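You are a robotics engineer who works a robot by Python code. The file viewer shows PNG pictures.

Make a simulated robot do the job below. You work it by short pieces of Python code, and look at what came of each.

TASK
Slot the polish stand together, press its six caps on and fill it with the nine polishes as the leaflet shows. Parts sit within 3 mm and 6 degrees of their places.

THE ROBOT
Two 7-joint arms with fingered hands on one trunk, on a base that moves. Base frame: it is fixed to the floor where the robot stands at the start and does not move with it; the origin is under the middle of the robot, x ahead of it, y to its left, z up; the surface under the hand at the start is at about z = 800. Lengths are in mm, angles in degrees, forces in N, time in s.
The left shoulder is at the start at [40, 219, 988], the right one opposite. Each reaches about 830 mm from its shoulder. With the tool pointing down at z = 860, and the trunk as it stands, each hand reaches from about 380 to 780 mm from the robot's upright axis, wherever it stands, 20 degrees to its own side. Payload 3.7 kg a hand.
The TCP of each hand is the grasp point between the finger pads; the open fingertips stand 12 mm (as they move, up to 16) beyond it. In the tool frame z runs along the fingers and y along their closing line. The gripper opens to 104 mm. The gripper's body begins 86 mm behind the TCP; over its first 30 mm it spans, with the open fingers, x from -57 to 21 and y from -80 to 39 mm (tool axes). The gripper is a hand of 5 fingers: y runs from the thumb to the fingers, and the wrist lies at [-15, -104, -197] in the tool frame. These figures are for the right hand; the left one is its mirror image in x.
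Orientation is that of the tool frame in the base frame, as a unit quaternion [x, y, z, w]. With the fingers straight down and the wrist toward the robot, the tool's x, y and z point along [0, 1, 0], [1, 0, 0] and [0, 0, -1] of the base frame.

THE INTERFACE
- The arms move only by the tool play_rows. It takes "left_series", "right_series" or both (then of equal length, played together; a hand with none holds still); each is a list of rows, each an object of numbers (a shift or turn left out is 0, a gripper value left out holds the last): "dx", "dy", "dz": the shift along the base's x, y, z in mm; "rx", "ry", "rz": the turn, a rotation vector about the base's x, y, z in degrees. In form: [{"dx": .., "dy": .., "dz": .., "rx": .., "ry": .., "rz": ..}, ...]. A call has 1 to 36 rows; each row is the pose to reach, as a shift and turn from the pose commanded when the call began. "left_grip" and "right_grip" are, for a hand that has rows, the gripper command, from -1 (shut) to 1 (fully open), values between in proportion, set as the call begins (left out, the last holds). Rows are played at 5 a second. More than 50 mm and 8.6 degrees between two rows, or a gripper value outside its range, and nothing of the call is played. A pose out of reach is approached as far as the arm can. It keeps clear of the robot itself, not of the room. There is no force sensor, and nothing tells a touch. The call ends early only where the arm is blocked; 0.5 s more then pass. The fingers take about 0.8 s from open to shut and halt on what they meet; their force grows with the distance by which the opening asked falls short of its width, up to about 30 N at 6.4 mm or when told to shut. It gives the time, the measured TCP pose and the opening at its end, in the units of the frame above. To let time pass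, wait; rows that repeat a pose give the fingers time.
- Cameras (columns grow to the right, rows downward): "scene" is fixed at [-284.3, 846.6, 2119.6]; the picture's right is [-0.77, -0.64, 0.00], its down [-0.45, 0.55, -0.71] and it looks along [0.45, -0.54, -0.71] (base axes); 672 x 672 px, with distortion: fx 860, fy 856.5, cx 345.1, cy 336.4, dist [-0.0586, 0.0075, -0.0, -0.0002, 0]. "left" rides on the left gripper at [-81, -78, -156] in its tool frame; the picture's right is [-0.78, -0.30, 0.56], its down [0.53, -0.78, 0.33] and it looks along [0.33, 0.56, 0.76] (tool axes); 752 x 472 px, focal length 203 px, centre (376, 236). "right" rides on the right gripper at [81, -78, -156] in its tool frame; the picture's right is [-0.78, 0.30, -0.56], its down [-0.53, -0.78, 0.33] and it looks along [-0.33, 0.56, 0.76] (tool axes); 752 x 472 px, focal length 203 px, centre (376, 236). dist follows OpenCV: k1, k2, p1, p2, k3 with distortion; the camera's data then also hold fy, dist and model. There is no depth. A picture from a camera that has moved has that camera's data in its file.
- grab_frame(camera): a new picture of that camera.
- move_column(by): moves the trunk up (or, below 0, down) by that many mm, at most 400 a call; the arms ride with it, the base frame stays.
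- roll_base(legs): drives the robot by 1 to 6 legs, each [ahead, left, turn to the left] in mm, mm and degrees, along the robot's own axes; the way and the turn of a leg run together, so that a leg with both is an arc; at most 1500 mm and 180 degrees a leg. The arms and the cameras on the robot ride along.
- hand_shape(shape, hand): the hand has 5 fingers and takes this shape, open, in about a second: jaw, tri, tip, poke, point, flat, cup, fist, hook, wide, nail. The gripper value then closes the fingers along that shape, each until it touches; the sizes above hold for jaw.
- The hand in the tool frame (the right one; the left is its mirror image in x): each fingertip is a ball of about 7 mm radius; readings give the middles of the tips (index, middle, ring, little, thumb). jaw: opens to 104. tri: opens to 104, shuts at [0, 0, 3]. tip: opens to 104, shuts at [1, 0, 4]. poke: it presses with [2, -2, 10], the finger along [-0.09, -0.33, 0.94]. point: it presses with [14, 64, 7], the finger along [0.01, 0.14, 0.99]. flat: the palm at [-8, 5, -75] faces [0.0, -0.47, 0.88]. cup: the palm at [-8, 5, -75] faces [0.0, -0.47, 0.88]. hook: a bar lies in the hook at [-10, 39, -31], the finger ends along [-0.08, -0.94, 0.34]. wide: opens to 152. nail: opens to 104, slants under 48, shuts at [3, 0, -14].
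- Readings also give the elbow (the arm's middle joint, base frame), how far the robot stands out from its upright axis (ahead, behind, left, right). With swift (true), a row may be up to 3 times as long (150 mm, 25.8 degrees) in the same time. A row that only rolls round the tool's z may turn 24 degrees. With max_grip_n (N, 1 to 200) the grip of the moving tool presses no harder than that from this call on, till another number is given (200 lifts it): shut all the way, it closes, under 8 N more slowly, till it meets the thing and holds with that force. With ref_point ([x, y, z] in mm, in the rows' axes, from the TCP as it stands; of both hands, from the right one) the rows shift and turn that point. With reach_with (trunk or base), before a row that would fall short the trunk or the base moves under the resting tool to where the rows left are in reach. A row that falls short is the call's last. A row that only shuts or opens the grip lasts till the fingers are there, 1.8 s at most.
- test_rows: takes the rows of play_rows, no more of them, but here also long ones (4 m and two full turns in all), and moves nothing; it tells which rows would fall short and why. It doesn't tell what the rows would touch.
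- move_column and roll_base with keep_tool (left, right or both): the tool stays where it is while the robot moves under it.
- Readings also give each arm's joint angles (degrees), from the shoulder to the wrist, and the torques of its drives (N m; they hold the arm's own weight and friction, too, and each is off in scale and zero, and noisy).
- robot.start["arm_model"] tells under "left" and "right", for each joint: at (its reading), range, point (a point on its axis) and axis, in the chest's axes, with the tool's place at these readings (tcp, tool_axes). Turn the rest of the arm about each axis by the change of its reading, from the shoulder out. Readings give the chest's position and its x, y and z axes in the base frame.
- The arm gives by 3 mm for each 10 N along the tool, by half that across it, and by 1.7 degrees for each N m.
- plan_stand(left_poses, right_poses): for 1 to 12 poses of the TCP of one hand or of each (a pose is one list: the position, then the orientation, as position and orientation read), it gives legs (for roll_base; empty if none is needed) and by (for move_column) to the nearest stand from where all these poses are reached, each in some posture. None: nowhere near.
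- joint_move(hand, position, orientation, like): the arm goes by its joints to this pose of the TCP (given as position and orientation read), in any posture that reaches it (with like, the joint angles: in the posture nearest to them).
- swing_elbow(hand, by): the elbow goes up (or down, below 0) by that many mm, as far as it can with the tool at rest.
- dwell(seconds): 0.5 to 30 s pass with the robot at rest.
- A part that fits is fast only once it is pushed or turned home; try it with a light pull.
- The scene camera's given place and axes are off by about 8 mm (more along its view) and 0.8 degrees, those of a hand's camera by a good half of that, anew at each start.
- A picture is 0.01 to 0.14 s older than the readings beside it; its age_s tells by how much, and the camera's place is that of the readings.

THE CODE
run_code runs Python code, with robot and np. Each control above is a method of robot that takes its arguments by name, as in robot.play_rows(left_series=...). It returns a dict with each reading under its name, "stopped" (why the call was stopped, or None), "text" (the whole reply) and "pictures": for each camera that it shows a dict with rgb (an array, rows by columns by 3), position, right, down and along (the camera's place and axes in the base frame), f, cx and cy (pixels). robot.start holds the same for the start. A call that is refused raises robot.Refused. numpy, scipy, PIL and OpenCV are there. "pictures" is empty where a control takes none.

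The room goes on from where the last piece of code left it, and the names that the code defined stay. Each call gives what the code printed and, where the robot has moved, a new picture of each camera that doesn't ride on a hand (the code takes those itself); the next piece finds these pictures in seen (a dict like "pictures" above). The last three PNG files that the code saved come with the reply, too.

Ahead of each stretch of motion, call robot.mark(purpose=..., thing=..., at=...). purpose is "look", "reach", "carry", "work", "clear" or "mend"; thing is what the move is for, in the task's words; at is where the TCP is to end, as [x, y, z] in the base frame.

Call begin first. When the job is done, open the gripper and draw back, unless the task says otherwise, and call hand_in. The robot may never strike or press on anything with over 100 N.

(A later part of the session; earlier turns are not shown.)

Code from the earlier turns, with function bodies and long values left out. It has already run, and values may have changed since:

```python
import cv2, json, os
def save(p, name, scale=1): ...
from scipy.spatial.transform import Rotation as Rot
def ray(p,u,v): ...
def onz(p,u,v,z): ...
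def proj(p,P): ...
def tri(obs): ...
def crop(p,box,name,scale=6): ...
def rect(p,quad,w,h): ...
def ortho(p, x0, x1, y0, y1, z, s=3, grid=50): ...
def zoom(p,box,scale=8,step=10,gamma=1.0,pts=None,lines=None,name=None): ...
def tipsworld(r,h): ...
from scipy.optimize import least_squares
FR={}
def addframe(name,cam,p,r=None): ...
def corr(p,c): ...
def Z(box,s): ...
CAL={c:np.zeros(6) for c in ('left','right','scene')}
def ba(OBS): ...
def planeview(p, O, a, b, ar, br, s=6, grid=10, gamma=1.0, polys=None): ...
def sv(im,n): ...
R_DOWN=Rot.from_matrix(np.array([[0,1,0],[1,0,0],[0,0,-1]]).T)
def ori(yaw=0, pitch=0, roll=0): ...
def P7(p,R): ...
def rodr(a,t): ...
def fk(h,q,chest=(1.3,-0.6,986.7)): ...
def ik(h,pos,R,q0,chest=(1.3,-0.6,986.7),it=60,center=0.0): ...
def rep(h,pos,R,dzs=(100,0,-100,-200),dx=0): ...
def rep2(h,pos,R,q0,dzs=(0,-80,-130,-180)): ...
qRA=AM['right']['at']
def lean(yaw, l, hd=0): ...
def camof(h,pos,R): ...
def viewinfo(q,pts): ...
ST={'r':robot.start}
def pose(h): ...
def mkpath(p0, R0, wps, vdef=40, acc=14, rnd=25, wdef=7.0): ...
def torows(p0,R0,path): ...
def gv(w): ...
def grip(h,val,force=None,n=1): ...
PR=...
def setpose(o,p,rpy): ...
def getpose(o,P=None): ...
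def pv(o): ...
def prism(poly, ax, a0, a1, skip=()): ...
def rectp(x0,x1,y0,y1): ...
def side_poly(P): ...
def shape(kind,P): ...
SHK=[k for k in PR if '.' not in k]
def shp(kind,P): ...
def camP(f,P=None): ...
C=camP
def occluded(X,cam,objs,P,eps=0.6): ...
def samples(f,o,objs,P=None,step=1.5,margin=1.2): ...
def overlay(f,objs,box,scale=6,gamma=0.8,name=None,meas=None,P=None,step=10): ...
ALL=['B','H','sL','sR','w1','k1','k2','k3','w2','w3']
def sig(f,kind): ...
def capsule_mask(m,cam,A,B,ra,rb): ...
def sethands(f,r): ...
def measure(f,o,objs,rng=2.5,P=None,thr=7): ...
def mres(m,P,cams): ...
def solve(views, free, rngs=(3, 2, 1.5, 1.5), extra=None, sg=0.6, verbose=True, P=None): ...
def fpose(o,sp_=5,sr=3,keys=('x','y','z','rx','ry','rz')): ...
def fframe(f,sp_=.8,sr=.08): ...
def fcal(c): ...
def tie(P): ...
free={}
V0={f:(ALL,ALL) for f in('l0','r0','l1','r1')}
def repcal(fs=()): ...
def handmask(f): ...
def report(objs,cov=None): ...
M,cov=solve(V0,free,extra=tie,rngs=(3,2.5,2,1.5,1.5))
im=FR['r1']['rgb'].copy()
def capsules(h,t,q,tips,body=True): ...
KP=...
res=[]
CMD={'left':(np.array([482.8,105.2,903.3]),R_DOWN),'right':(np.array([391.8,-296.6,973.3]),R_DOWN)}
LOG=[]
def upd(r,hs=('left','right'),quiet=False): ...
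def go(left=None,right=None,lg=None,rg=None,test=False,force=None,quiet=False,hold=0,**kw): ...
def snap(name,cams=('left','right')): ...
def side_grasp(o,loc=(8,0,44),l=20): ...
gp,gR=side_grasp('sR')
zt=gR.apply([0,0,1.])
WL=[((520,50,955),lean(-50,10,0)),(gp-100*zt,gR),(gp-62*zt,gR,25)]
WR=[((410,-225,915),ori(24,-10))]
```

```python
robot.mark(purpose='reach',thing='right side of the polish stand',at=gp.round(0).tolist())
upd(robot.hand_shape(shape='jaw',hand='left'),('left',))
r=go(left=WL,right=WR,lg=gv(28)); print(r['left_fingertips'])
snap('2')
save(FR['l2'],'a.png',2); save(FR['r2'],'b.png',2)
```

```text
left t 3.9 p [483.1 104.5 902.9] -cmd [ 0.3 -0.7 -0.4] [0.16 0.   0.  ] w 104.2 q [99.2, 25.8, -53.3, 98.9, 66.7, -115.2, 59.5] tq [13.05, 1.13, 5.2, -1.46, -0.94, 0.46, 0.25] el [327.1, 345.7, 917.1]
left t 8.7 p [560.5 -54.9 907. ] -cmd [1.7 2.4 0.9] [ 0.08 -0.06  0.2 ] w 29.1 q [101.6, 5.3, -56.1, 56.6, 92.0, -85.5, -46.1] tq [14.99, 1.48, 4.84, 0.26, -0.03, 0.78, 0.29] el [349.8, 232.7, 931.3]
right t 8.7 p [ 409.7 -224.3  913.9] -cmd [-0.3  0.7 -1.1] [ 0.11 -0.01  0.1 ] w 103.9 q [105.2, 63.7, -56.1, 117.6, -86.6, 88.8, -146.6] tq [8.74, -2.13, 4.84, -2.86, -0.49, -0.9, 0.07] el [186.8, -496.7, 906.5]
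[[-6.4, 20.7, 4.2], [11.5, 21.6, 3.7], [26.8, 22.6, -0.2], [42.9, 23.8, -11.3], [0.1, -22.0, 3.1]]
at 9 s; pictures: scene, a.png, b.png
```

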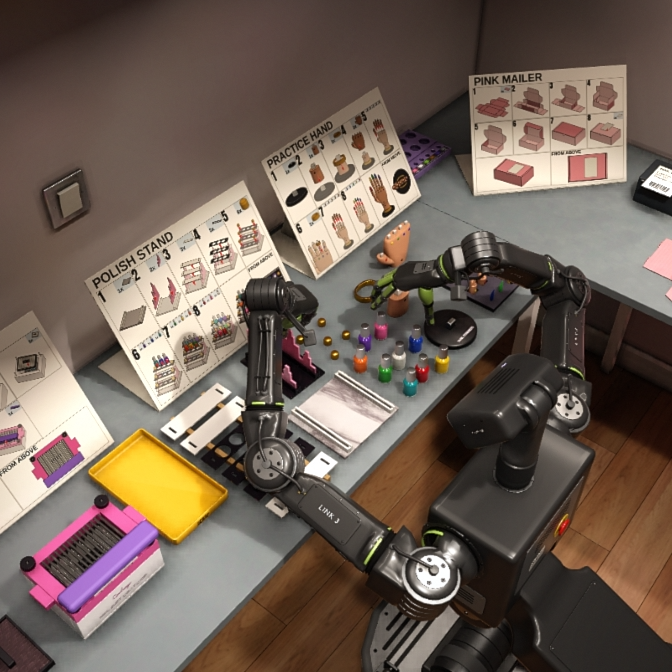

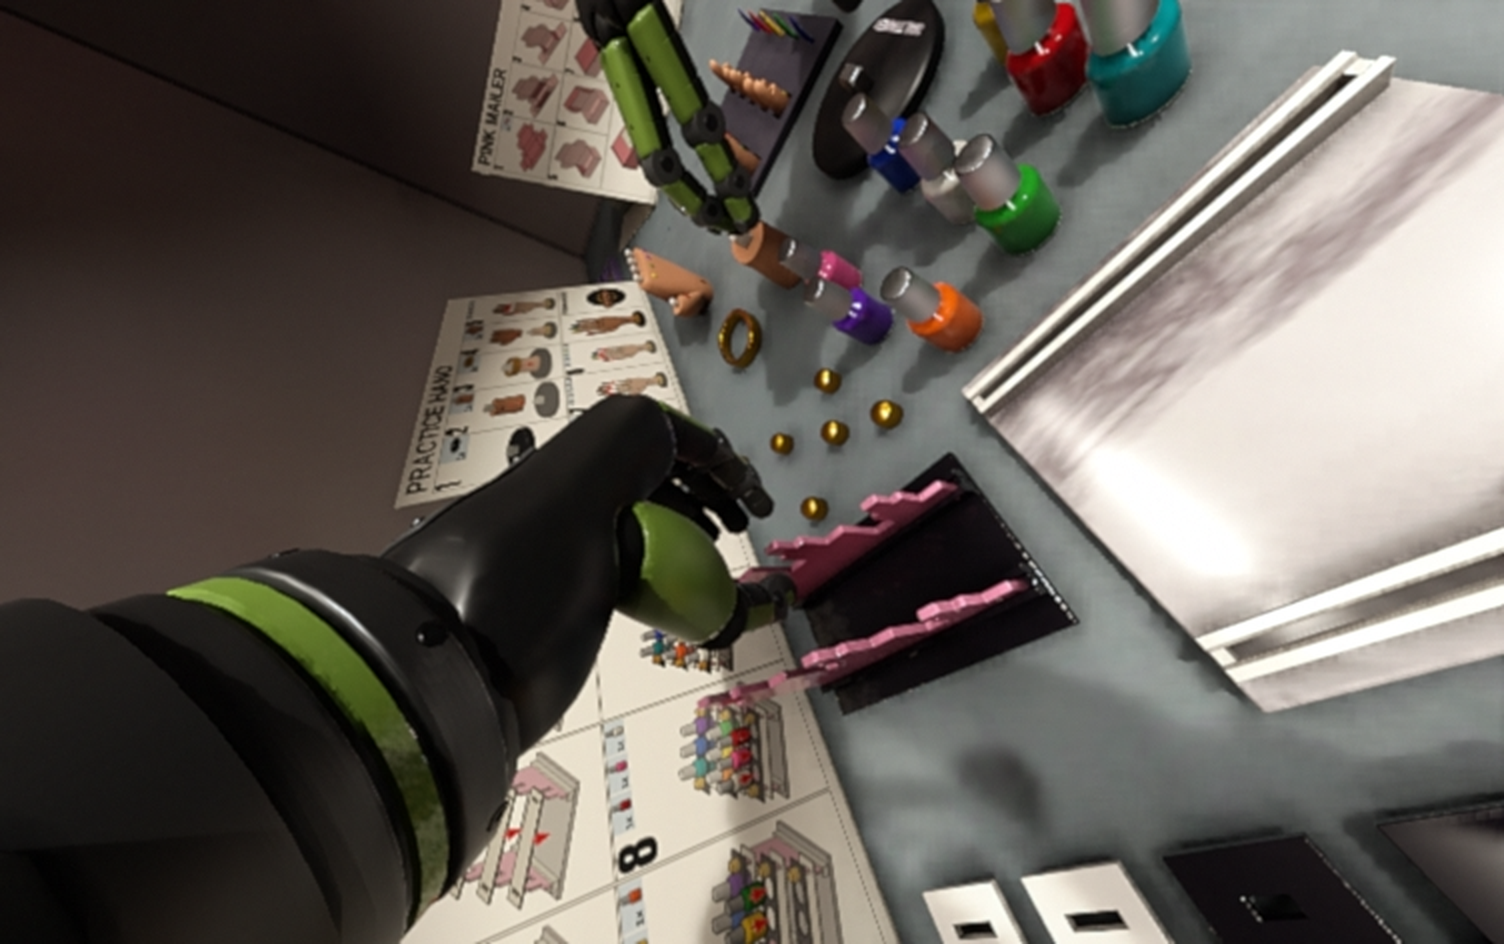

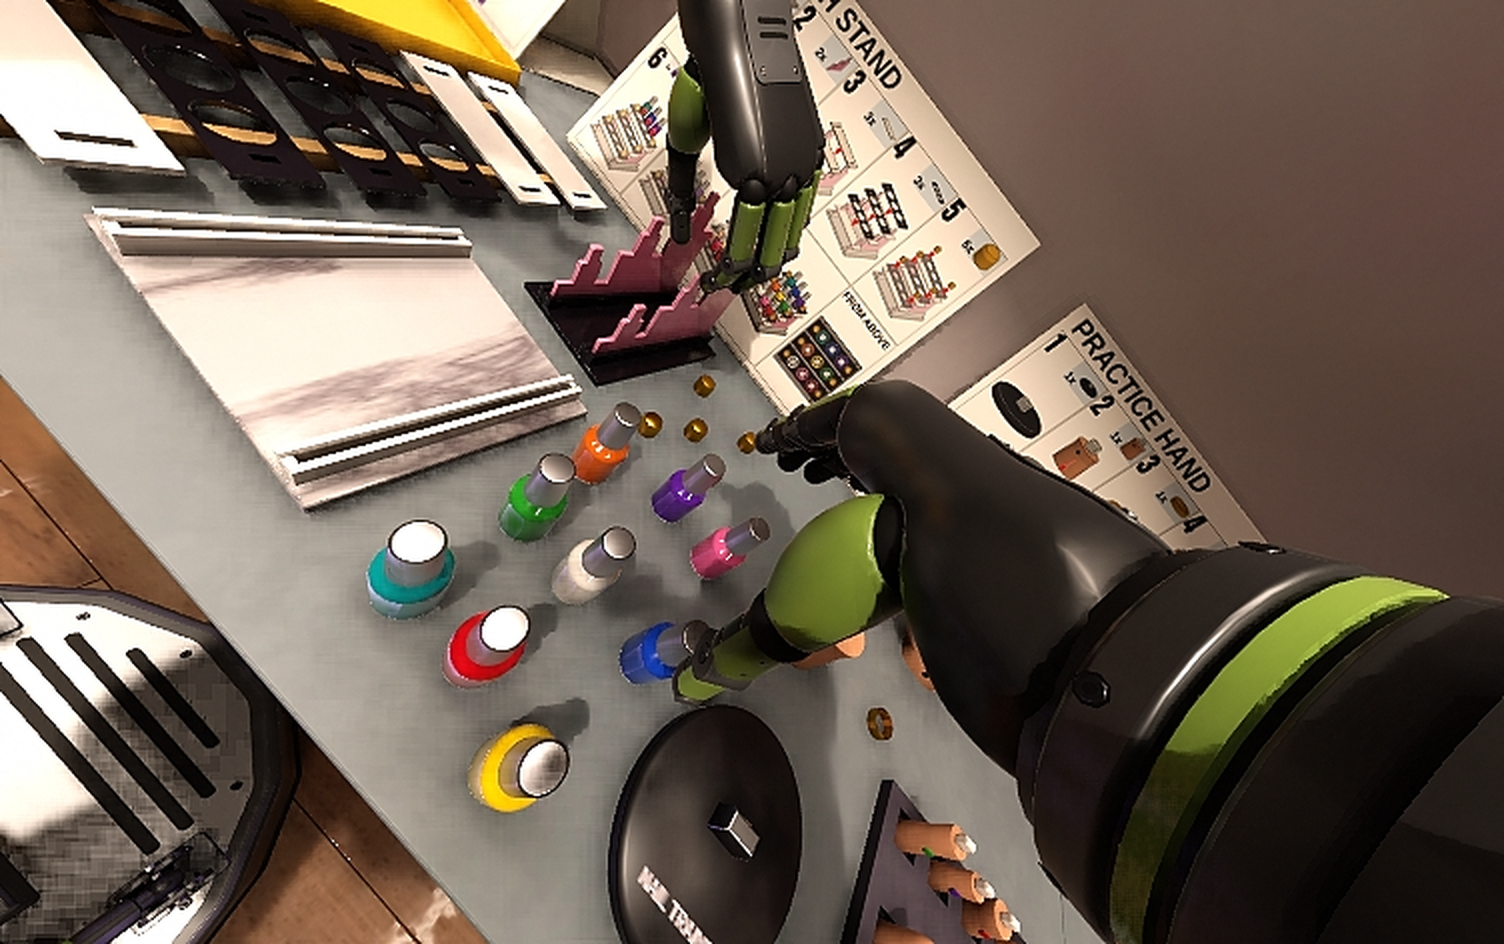

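```python
def regframe(f,objs,oc=None,rngs=(5,3,2,1.5),sp_=2,sr=.2,verbose=True):
    return solve({f:(objs,oc or objs)},fframe(f,sp_,sr),rngs=rngs,verbose=verbose)
regframe('l2',ALL); regframe('r2',ALL); repcal(['l2','r2'])
V0={f:(ALL,ALL) for f in('l0','r0','l1','r1','l2','r2')}
for f in V0: free.update(fframe(f))
M,cov=solve(V0,free,extra=tie,rngs=(2,1.5,1.5))
print({k:round(PR[k],2) for k in SHK}); report(ALL,cov); repcal(V0)
overlay('r2',ALL,(0,0,400,270),4,name='a.png',meas=M); overlay('l2',ALL,(330,0,752,472),3,name='b.png',meas=M)
zoom(FR['r2'],(310,20,430,200),7,gamma=.6,pts=proj(C('r2'),tipsworld(ST['r'],'left')),name='c.png')
```

```text
l2 B:1069/1151(0.11) H:199/200(0.12) sL:130/150(0.34) sR:70/79(0.21) k2:7/41(1.12) k3:77/77(1.10) w2:69/69(0.10) w3:52/52(0.09)
r2 B:640/897(0.11) H:91/91(0.12) sL:93/97(0.23) sR:59/66(0.17) w1:95/166(0.12) k1:210/331(0.17) k2:217/304(0.16) k3:199/260(0.14) w2:94/175(0.08) w3:80/145(0.09)
left [-3.87  0.62 -1.37  0.21 -0.39 -0.13] 0.25
right [-0.44  1.75  5.35 -0.14  0.23 -0.05] 0.11
l2 [-0.34  3.17 -0.34  0.17 -0.03  0.03]
r2 [-0.    0.6  -0.85  0.03 -0.01  0.01]
l0 B:846/888(0.08) H:155/163(0.10) sL:55/57(0.31) sR:62/68(0.33) w1:172/172(0.08) k1:160/233(0.23) k2:61/130(0.28) k3:123/130(0.09) w2:61/61(0.08) w3:64/64(0.06)
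r0 B:692/727(0.09) H:108/108(0.06) sL:77/80(0.11) sR:57/60(0.18) k1:56/83(0.21) k2:174/209(0.15) k3:250/312(0.10) w2:123/132(0.08) w3:107/114(0.05)
l1 B:1113/1157(0.09) H:193/197(0.08) sL:109/120(0.26) sR:141/159(0.20) w1:95/95(0.06) k1:233/331(0.13) k2:106/151(0.18) k3:78/107(0.14) w2:41/41(0.16) w3:17/17(0.02)
r1 B:702/705(0.07) H:140/140(0.06) sL:162/167(0.09) sR:127/134(0.11) k2:9/43(0.68) k3:116/169(0.12) w2:49/75(0.09) w3:33/56(0.07)
l2 B:1058/1149(0.07) H:200/201(0.10) sL:133/152(0.28) sR:70/79(0.20) k2:7/40(0.78) k3:76/77(0.48) w2:91/91(0.07) w3:53/53(0.07)
r2 B:638/896(0.10) H:91/91(0.11) sL:94/97(0.20) sR:59/66(0.13) w1:95/166(0.09) k1:210/331(0.15) k2:218/303(0.14) k3:200/260(0.12) w2:93/175(0.10) w3:79/145(0.08)
{'zt': 801.0, 'bL': 151.23, 'bW': 163.26, 'bt': 6.0, 'gs': 127.91, 'gg': 6.35, 'rw': 3.86, 'rh': 12.78, 'gl': 140.5, 'eh': 7.5, 'sL': 137.47, 'sp': 46.26, 'h1': 23.64, 'rise': 29.45, 'pw': 19.59, 'hs': 19.79, 'tw': 9.55, 'ht': 33.52, 'ts': 3.62, 'wL': 155.63, 'wW': 40.08, 'wt': 3.53, 'wsl': 20.87, 'wsw': 5.05, 'kL': 155.26, 'kW': 39.71, 'hd': 30.4, 'hp': 37.91, 'HL': 151.76, 'HW': 99.45, 'Ht': 5.33, 'Hs': 56.5, 'Hrh': 8.0, 'rL': 146.79}
B [394.78 -10.42 807.97   0.     0.    -2.61] [0.63, 0.62, 1.24, 0.0, 0.0, 0.16]
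H [573.28 -31.86 804.47   0.     0.    -4.62] [0.71, 0.74, 1.24, 0.0, 0.0, 0.17]
sL [575.01  -4.7  804.46  -0.34   0.    -4.48] [0.7, 0.75, 1.25, 0.12, 0.0, 0.18]
sR [570.61 -60.09 804.46  -0.21   0.    -4.56] [0.71, 0.75, 1.25, 0.12, 0.0, 0.18]
w1 [343.93 173.83 816.25   0.     0.    -0.48] [0.86, 0.82, 1.23, 0.0, 0.0, 0.17]
k1 [399.05 173.11 816.29   0.     0.    -0.49] [0.82, 0.79, 1.23, 0.0, 0.0, 0.17]
k2 [454.2  172.7  816.27   0.     0.    -0.52] [0.81, 0.8, 1.23, 0.0, 0.0, 0.18]
k3 [509.13 172.34 816.24   0.     0.    -0.53] [0.82, 0.83, 1.23, 0.0, 0.0, 0.18]
w2 [564.13 171.64 816.27   0.     0.    -0.47] [0.87, 0.87, 1.23, 0.0, 0.0, 0.18]
w3 [619.06 171.18 816.27   0.     0.    -0.38] [0.94, 0.95, 1.23, 0.0, 0.0, 0.19]
left [-2.71  1.14 -3.07  0.25 -0.36 -0.24] 0.25
right [ 0.42  2.46  4.66 -0.16  0.26 -0.18] 0.1
l0 [-0.11  0.56  0.63 -0.03 -0.02  0.05]
r0 [-0.15 -0.24 -0.5  -0.04  0.02 -0.07]
l1 [ 0.63 -0.35 -0.56 -0.03  0.04 -0.05]
r1 [ 0.53 -0.45  0.33  0.01 -0.03  0.05]
l2 [-0.09  0.65  0.13 -0.04 -0.06 -0.01]
r2 [-0.45  0.3  -0.18 -0.    0.01  0.02]
at 9 s; pictures: a.png, b.png, c.png
```

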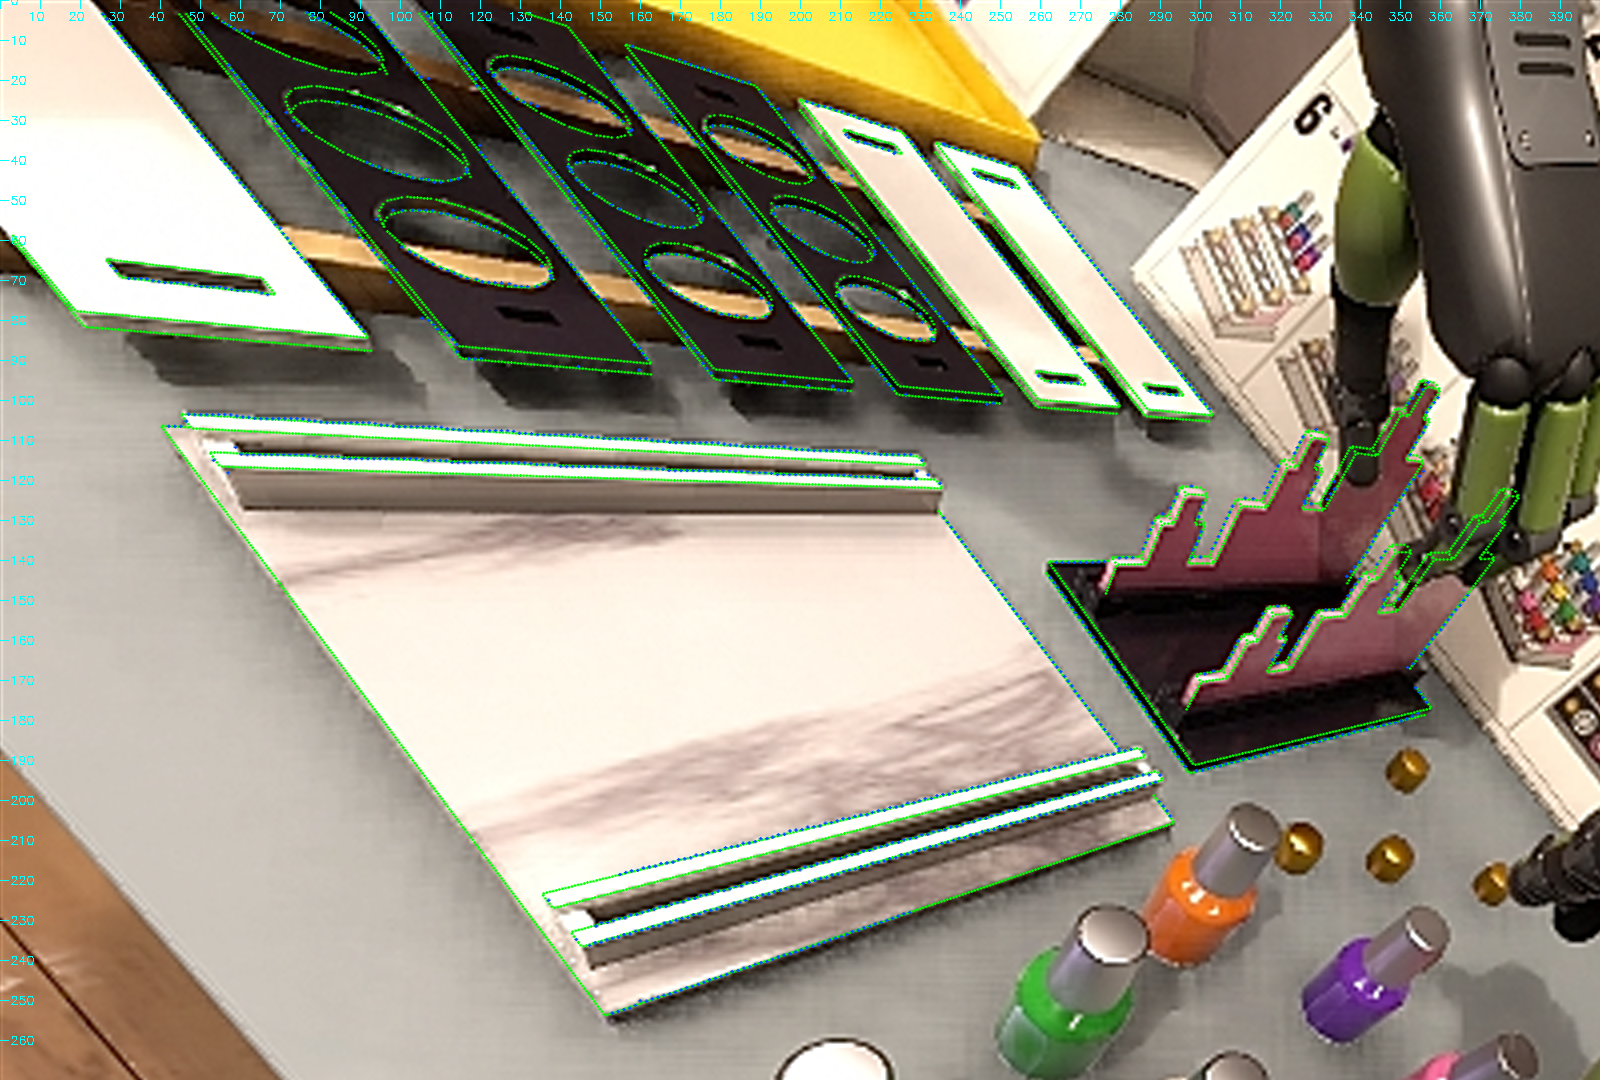

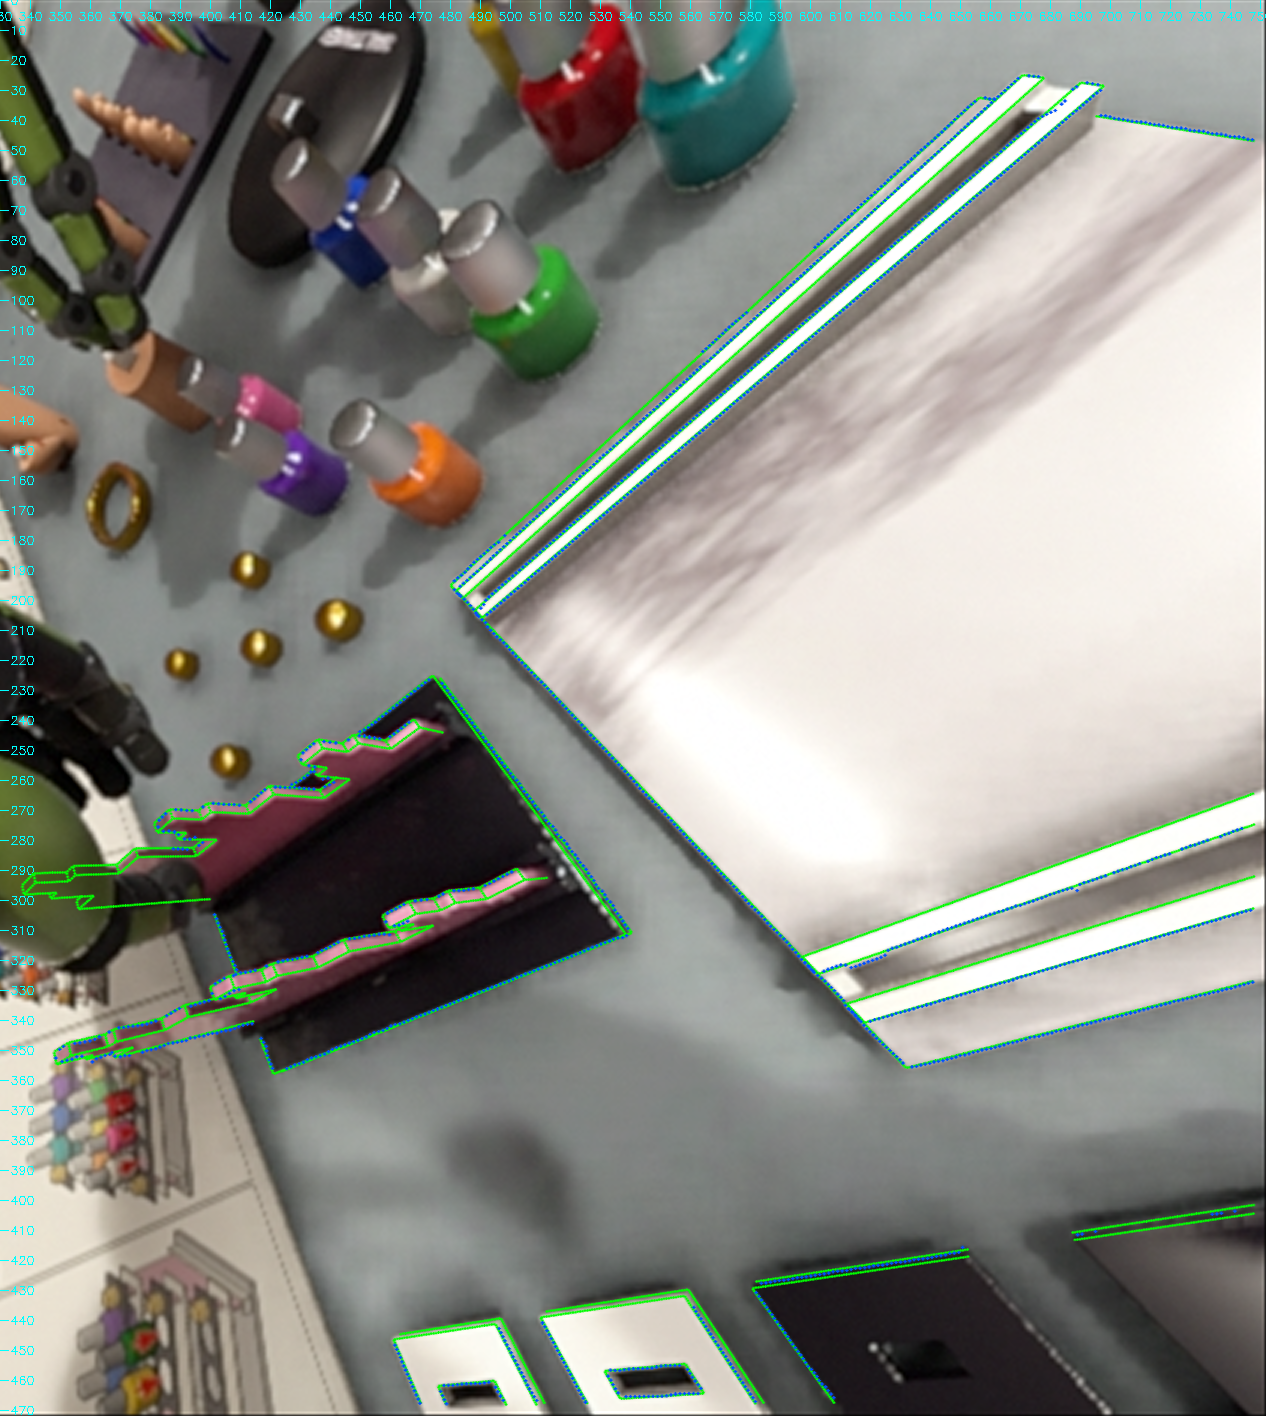

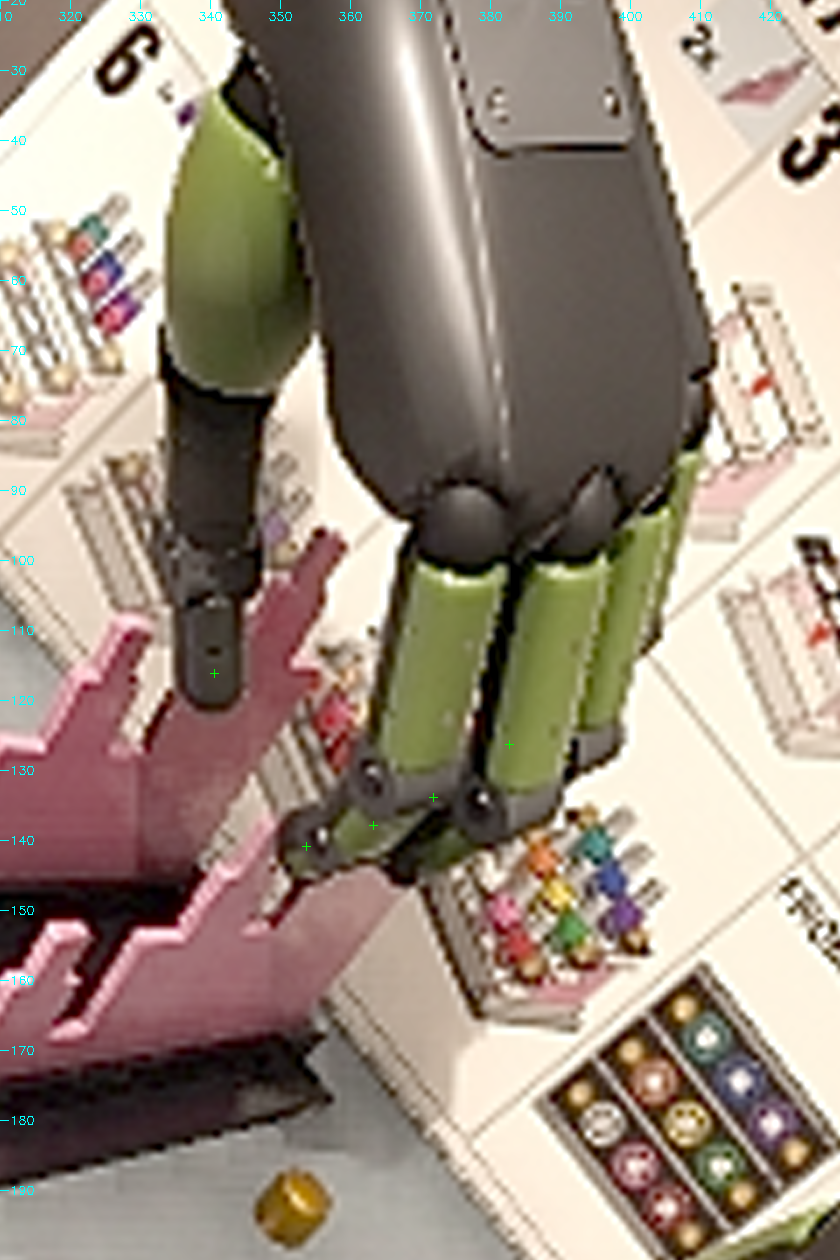

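```python
OFF={'left':np.array([1.6,2.6,1.0]),'right':np.array([-0.3,0.7,-1.0])}
def actual(f):
    p=FR[f]; d=np.array([PR.get('fr.%s.%d'%(f,i),0.) for i in range(6)]); dR=Rot.from_rotvec(np.radians(d[3:]))
    c0=corr(p,np.array([PR['cal.%s.%d'%(p['cam'],i)] for i in range(6)]))['position']
    return c0+d[:3]+dR.apply(p['tcp']-c0), dR*Rot.from_quat(p['quat'])
def offof(f):
    p,R=actual(f); c=FR[f]['cmd'][FR[f]['cam']]; return p-c[0],np.degrees((R*c[1].inv()).as_rotvec())
print(offof('l2'),offof('r2'))
gp,gR=side_grasp('sR'); print(gp)
go(left=[(gp-OFF['left'],gR,20)])
snap('3a')
regframe('l3a',ALL,verbose=False); print(offof('l3a'), actual('l3a')[0]-gp)
a=zoom(FR['l3a'],(320,180,520,380),4,gamma=.6); b=zoom(FR['r3a'],(260,50,460,250),4,gamma=.6)
sv(np.hstack([a,b]),'a.png')
```

```text
(array([1.76185986, 2.9344767 , 1.21172879]), array([ 0.03712294, -0.12243194,  0.18914814])) (array([-0.77653888,  1.04416052, -1.30706262]), array([ 0.10803913, -0.00001288,  0.11492451]))
[578.59929474 -60.5658775  848.45825782]
left t 9.8 p [577.6 -62.9 847.9] -cmd [0.6 0.3 0.4] [ 0.21 -0.06  0.05] w 29.1 q [95.0, 5.4, -57.6, 58.6, 88.7, -80.9, -47.9] tq [15.92, 1.16, 5.59, 0.0, -0.03, 0.92, 0.29] el [354.5, 230.1, 895.2]
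(array([-0.28131737,  1.63703505,  0.36402813]), array([ 0.23996659, -0.09589061,  0.09150731])) [-1.88131737 -0.96296495 -0.63597187]
at 10 s; pictures: scene, a.png
```

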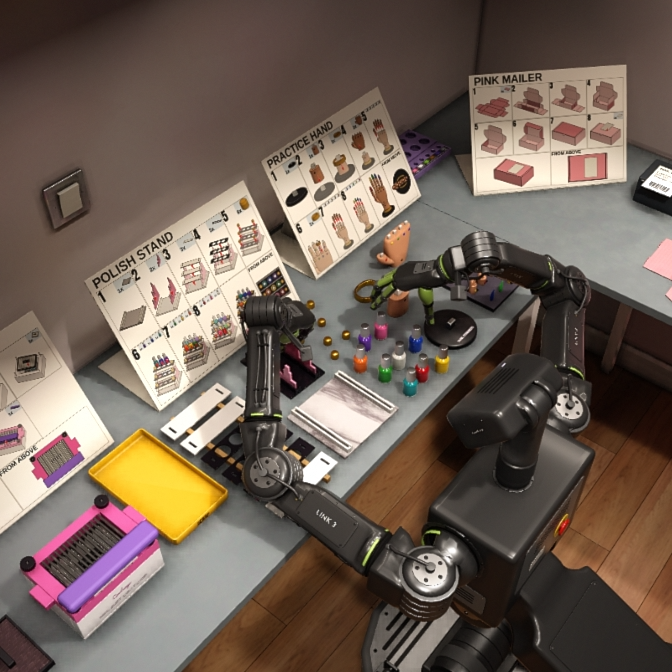

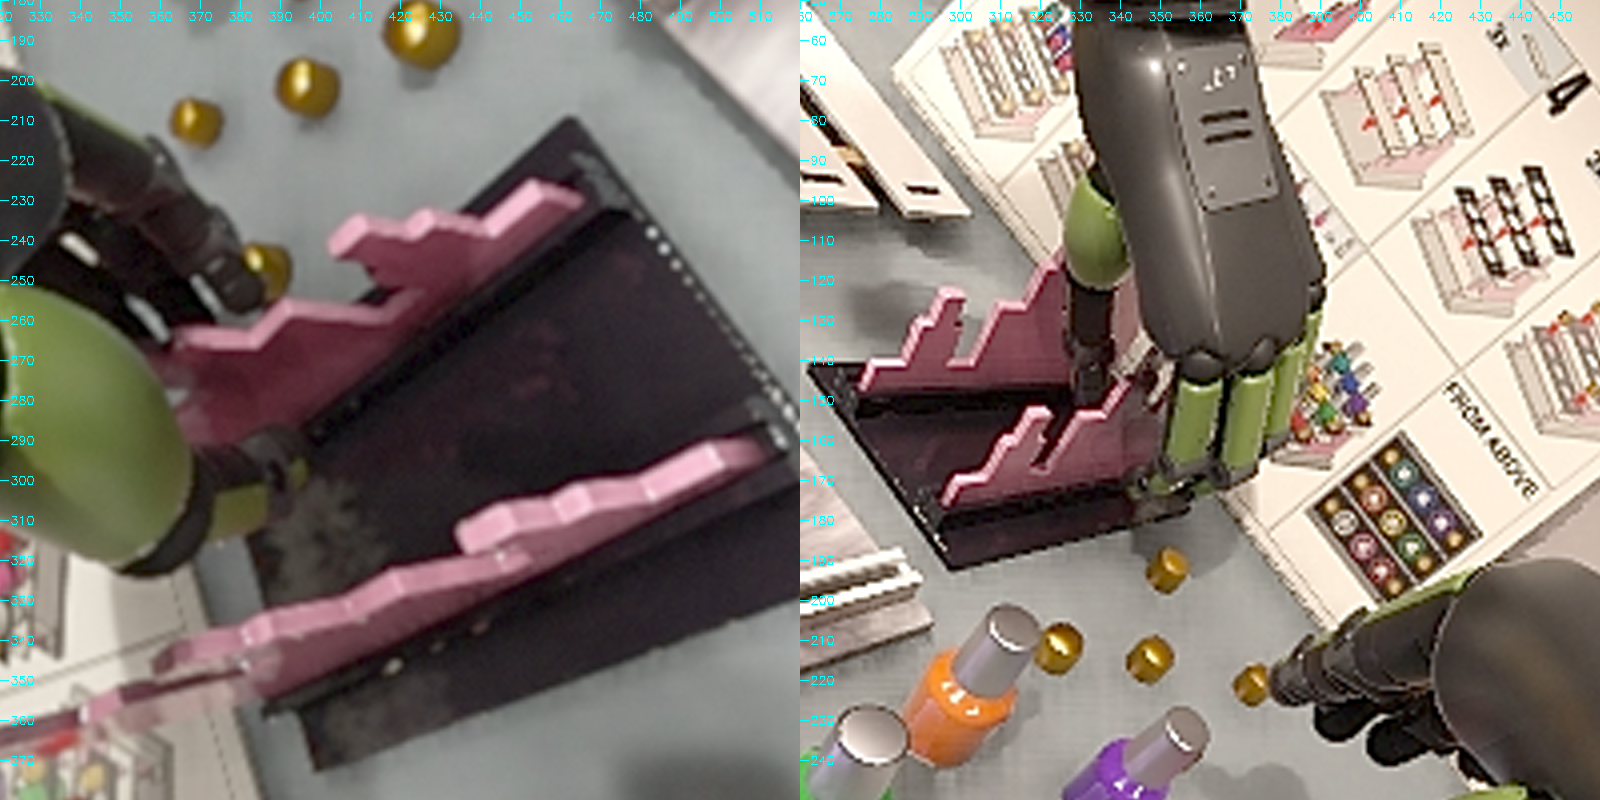

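```python
def onplane(cam,uv,O,n):
    d=ray(cam,*uv); return cam['position']+d*((O-cam['position'])@n)/(d@n)
def toolpt(f,h,uv,xplane):
    t,q,_=FR[f]['hands'][h]; R=Rot.from_quat(q); X=onplane(C(f),uv,t+R.apply([xplane,0,0]),R.apply([1,0,0.])); return R.inv().apply(X-t).round(1)
t,q,tips=FR['l2']['hands']['right']
zoom(FR['l2'],(280,0,400,130),8,gamma=.6,pts=proj(C('l2'),Rot.from_quat(q).apply(tips)+t),name='a.png')
for nm,uv,xp in(('PIP',(354,62),16),('DIP',(367.5,92),14),('mPIP',(329.5,84),-3),('mDIP',(355,105),-4)): print(nm,toolpt('l2','right',uv,xp))
for nm,uv,xp in(('MCP',(376.5,95),-12),('PIP',(363,130.5),-16),('DIP',(355,139),-14)): print('L',nm,toolpt('r2','left',uv,xp))
```

```text
PIP [ 16.   45.5 -35.6]
DIP [ 14.   55.2 -12.1]
mPIP [ -3.   67.6 -42.6]
mDIP [ -4.   66.2 -11.6]
L MCP [-12.   29.9 -79. ]
L PIP [-16.   34.8 -34. ]
L DIP [-14.   27.   -9.4]
at 10 s; pictures: a.png
```

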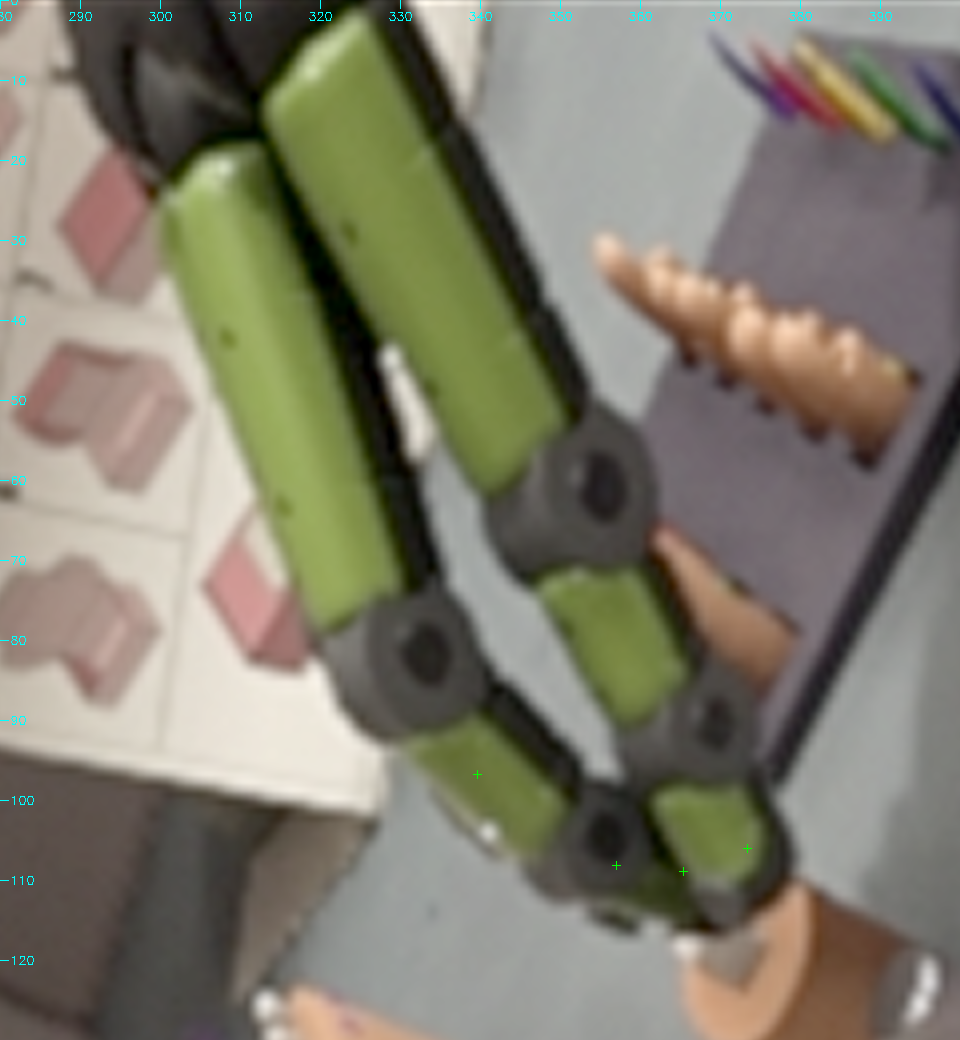

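```python
robot.mark(purpose='carry',thing='right side of the polish stand',at=[400,-75,852])
p0,R0=CMD['left']
r=go(left=[(p0,R0)],lg=-1,force=30); print(r['left_fingertips'])
def xform(o): t,R=getpose(o); return t,R
def target(kind,i):
    t,R=getpose('B')
    if kind=='s': return t+R.apply([0,i*PR['gs']/2,0]),R
def hand_for(h,objpose,tgt,handpose=None):
    # hand command that takes the object from objpose to tgt
    p,R=handpose or CMD[h]; dR=tgt[1]*objpose[1].inv(); return tgt[0]+dR.apply(p-objpose[0]),dR*R
tt,tR=target('s',-1); src=getpose('sR')
pe,Re=hand_for('left',src,(tt+[0,0,28],tR)); print(pe)
r=go(left=[(p0+[0,0,42],R0,14),(pe+[0,0,10],Re,35),(pe,Re,12)],rnd=18); print(r['left_fingertips'])
snap('3')
setpose('sA',tt+[0,0,28],tR.as_euler('xyz',degrees=True))
a=overlay('l3',['B','sA'],(300,100,752,472),3,name='a.png'); b=overlay('r3',['B','sA'],(30,20,360,280),4,name='b.png')
```

```text
left t 11.5 p [577.8 -62.5 848.3] -cmd [0.8 0.7 0.8] [ 0.21 -0.06  0.05] w 0.0 q [95.0, 5.4, -57.6, 58.5, 88.8, -80.9, -48.0] tq [15.24, 1.13, 5.59, 0.41, 0.11, 0.9, 0.32] el [354.5, 230.1, 895.2]
[[-4.9, 6.0, 3.9], [10.3, 5.2, 3.7], [28.1, 4.3, 0.3], [42.7, 4.2, -12.3], [-0.4, -7.6, 3.5]]
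[398.34519687 -77.32603492 878.95669432]
left t 14.1 p [396.9 -75.6 878.1] -cmd [-1.4  1.7 -0.9] [ 0.22 -0.17  0.13] w 0.0 q [98.3, 13.5, -57.0, 101.0, 89.4, -84.4, -8.8] tq [12.53, 1.69, 6.4, -2.56, -0.66, 0.98, 0.21] el [348.8, 277.4, 910.3]
[[-4.9, 6.0, 3.9], [13.2, 3.7, 3.3], [28.3, 1.3, -1.0], [43.4, 1.9, -11.7], [-1.1, -7.0, 2.1]]
at 14 s; pictures: scene, a.png, b.png
```

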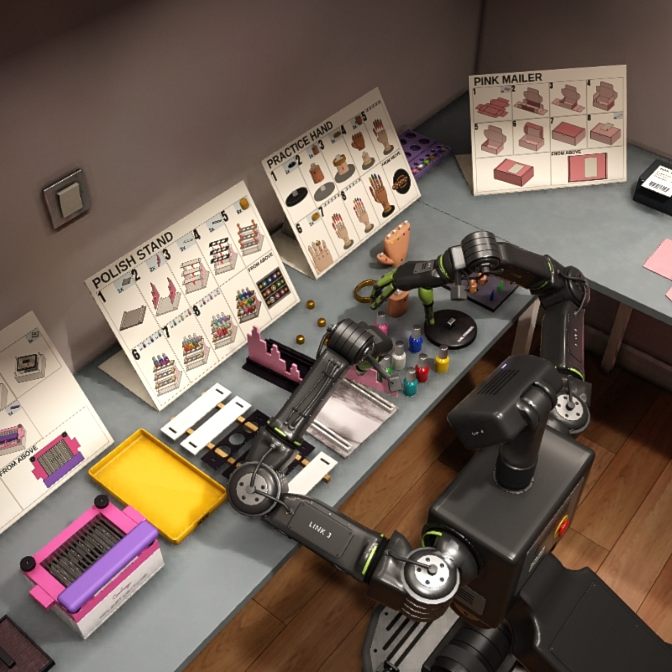

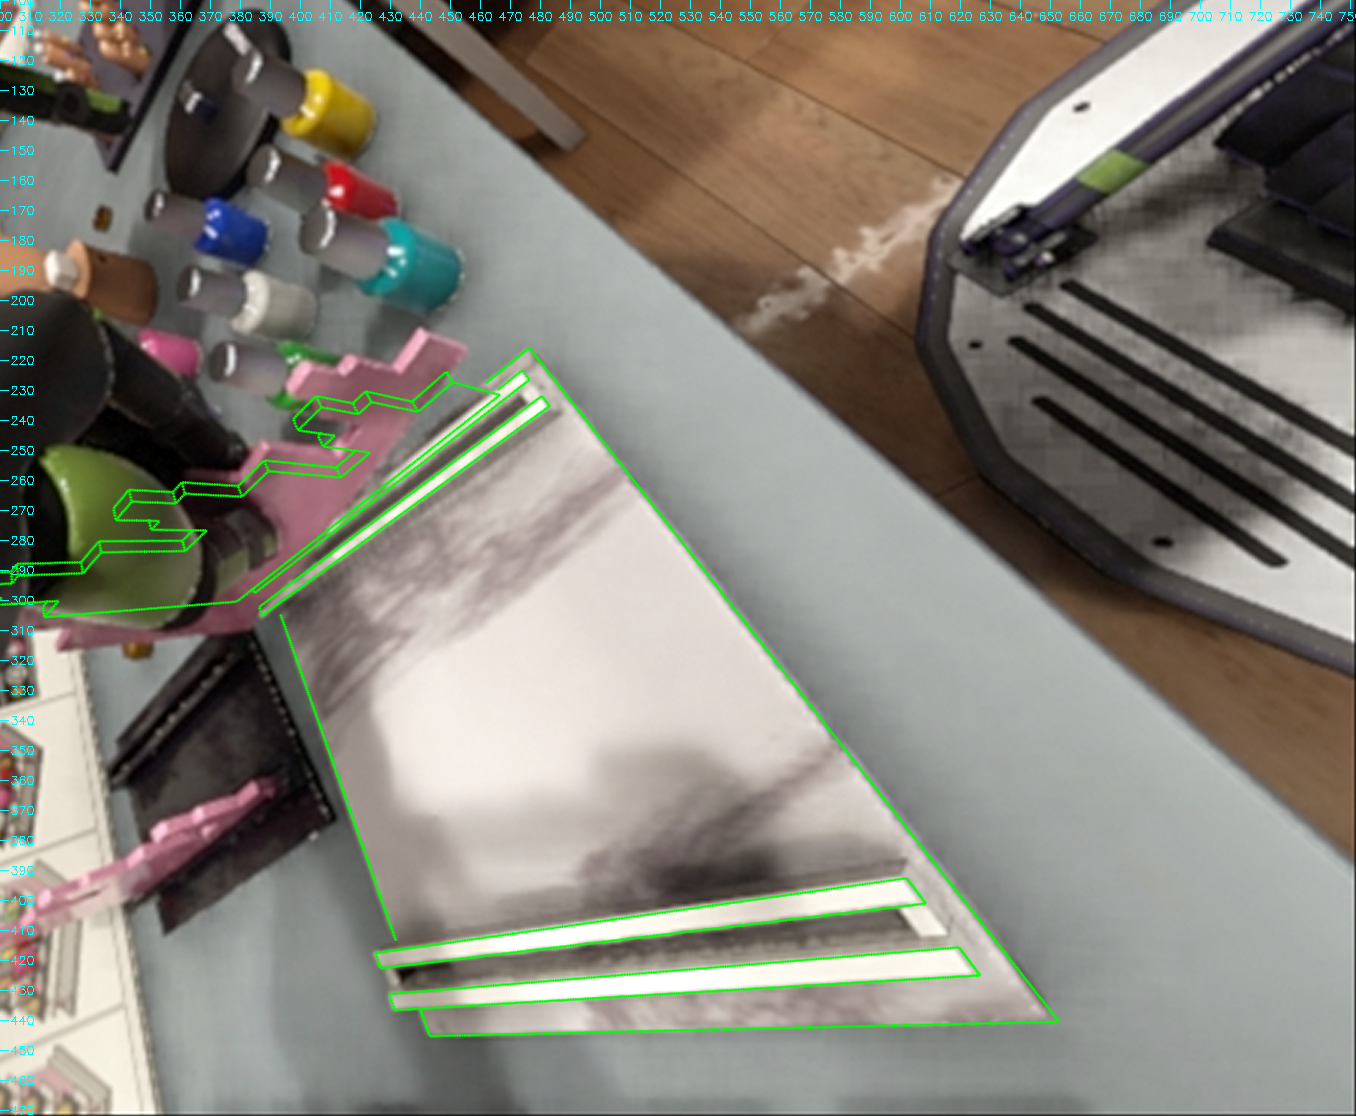

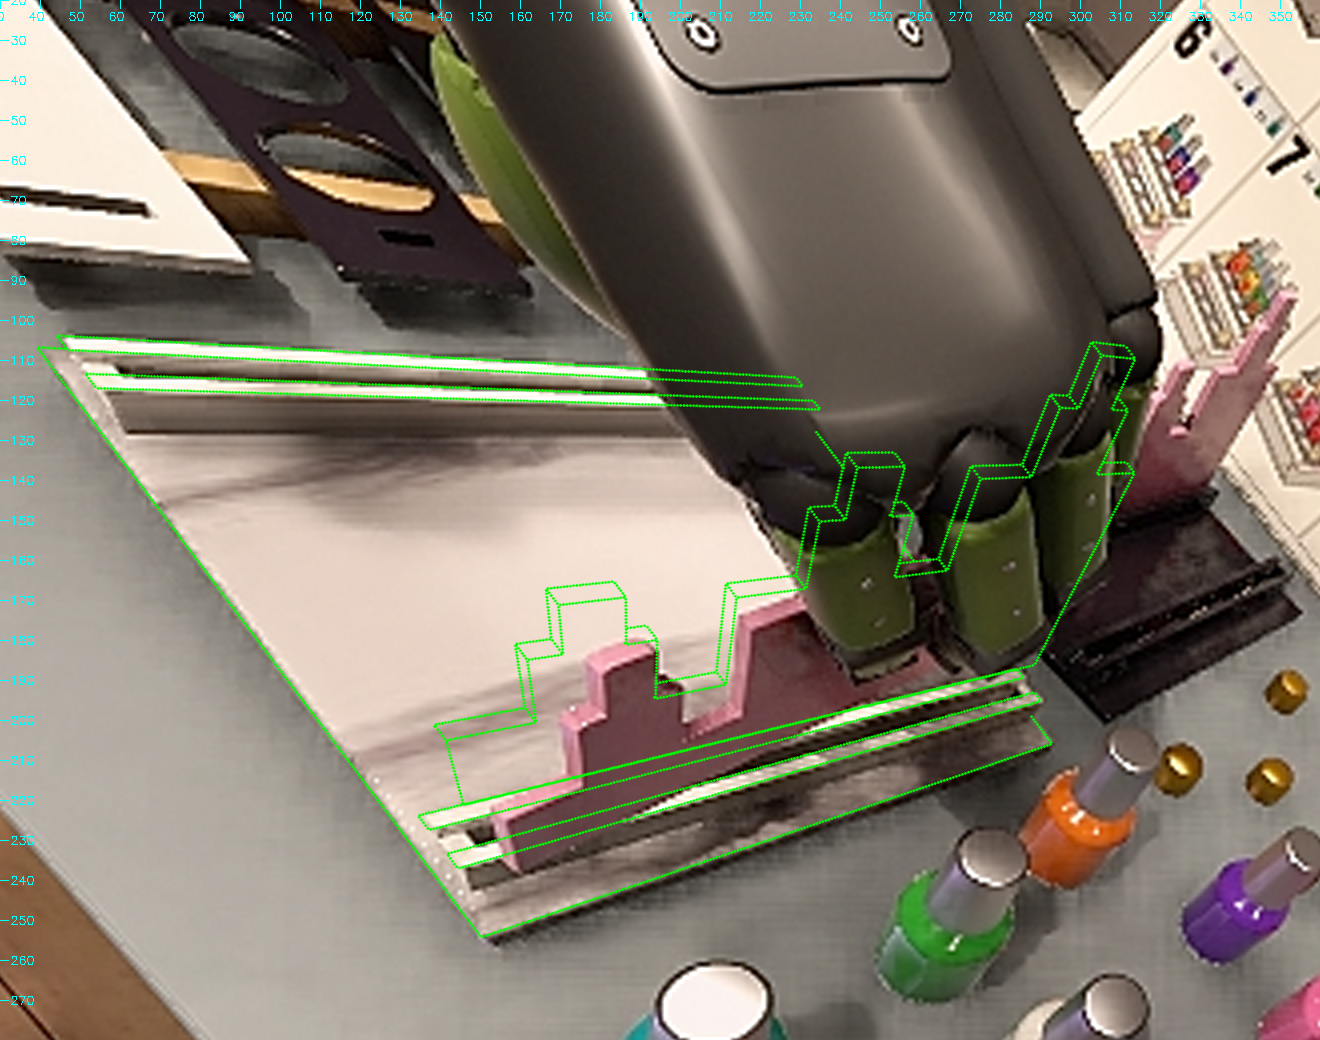

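```python
def ptfit(o,obs,keys=('x','y','z','rx','ry','rz')):
    # obs: list of (frame, local point, uv)
    def res(x):
        P=dict(PR); P.update({o+'.'+k:v for k,v in zip(keys,x)}); t,R=getpose(o,P)
        return np.concatenate([proj(C(f),t+R.apply(X))-uv for f,X,uv in obs])
    s=least_squares(res,[PR[o+'.'+k] for k in keys]); PR.update({o+'.'+k:float(v) for k,v in zip(keys,s.x)}); print(o,pv(o).round(1),'res',s.fun.round(1))
regframe('l3',['B'],['B','sA'],rngs=(3,2,1.5)); regframe('r3',['B','w1','k1'],['B','sA'],rngs=(3,2,1.5)); print(offof('l3'),offof('r3'))
za=Z((300,100),3); zb=Z((30,20),4); L2=PR['sL']/2
ptfit('sA',[('l3',(-L2,2,0),za(466,350)),('l3',(-L2,0,23.6),za(420,334)),('l3',(-46,0,57),za(297,379)),('r3',(-L2,-2,0),zb(521,872)),('r3',(-L2,-2,23.6),zb(508,820)),('r3',(-46,0,57),zb(620,652)),('r3',(-23,-2,53),zb(752,621))])
ptfit('H',[('l3',(-75.5,49.7,0),za(335,820)),('l3',(75.5,49.7,0),za(165,935)),('r3',(-75.5,-49.7,-5),zb(1110,723)),('r3',(75.5,-49.7,-5),zb(1300,612))],('x','y','rz'))
t,R=getpose('H'); setpose('sL',t+R.apply([0,28,0]),(0,0,PR['H.rz']))
O3=['B','sA','H','sL']
FR['r3']['xmask']=[[(135,20),(330,20),(322,110),(308,160),(290,190),(238,192),(210,135),(180,105)]]; FR['r3'].pop('mask',None)
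fr={**fpose('sA'),**fpose('H',keys=('x','y','rz')),**fpose('sL',keys=('x','y','rz')),**fframe('l3',1.5,.15),**fframe('r3',1.5,.15)}
M,cov=solve({'l3':(O3,O3),'r3':(O3+['w1','k1'],O3)},fr,rngs=(4,3,2,1.5)); report(O3,cov)
a=overlay('l3',O3,(290,180,520,440),5,name='a.png',meas=M); b=overlay('r3',O3,(130,80,370,260),6,name='b.png',meas=M)
```

```text
l3 B:873/880(0.12)
r3 B:426/699(0.12) w1:96/167(0.08) k1:215/305(0.15)
(array([-2.32318815,  1.85530824, -0.45183607]), array([ 0.24816977, -0.12726419,  0.10452208])) (array([-0.50461378,  1.32716426, -0.82807607]), array([0.12069617, 0.06137841, 0.13766598]))
sA [389.9 -75.  835.8  -0.8  -0.6  11.4] res [ 1.   0.7 -0.2 -0.4 -0.8 -0.1  0.5  0.8  0.1 -0.5  0.1 -0.8 -0.8  0.9]
H [567.2 -35.4 804.5   0.    0.    6.6] res [-1.6 -0.1 -0.4  1.1 -1.   1.  -1.   1.3]
l3 B:915/954(0.13) sA:170/174(0.22) H:142/142(0.14) sL:101/131(0.12)
r3 B:394/579(0.12) sA:129/135(0.29) H:64/64(0.08) sL:51/52(0.23) w1:97/167(0.08) k1:218/307(0.15)
B [394.78 -10.42 807.97   0.     0.    -2.61] [0.0, 0.0, 0.0, 0.0, 0.0, 0.0]
sA [390.34 -76.41 836.37  -0.57  -1.11  10.39] [0.18, 0.1, 0.17, 0.17, 0.18, 0.08]
H [568.15 -35.42 804.47   0.     0.     5.89] [0.19, 0.13, 0.0, 0.0, 0.0, 0.13]
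sL [565.51  -7.7  804.47   0.     0.     6.13] [0.43, 0.13, 0.0, 0.0, 0.0, 0.11]
at 14 s; pictures: a.png, b.png
```

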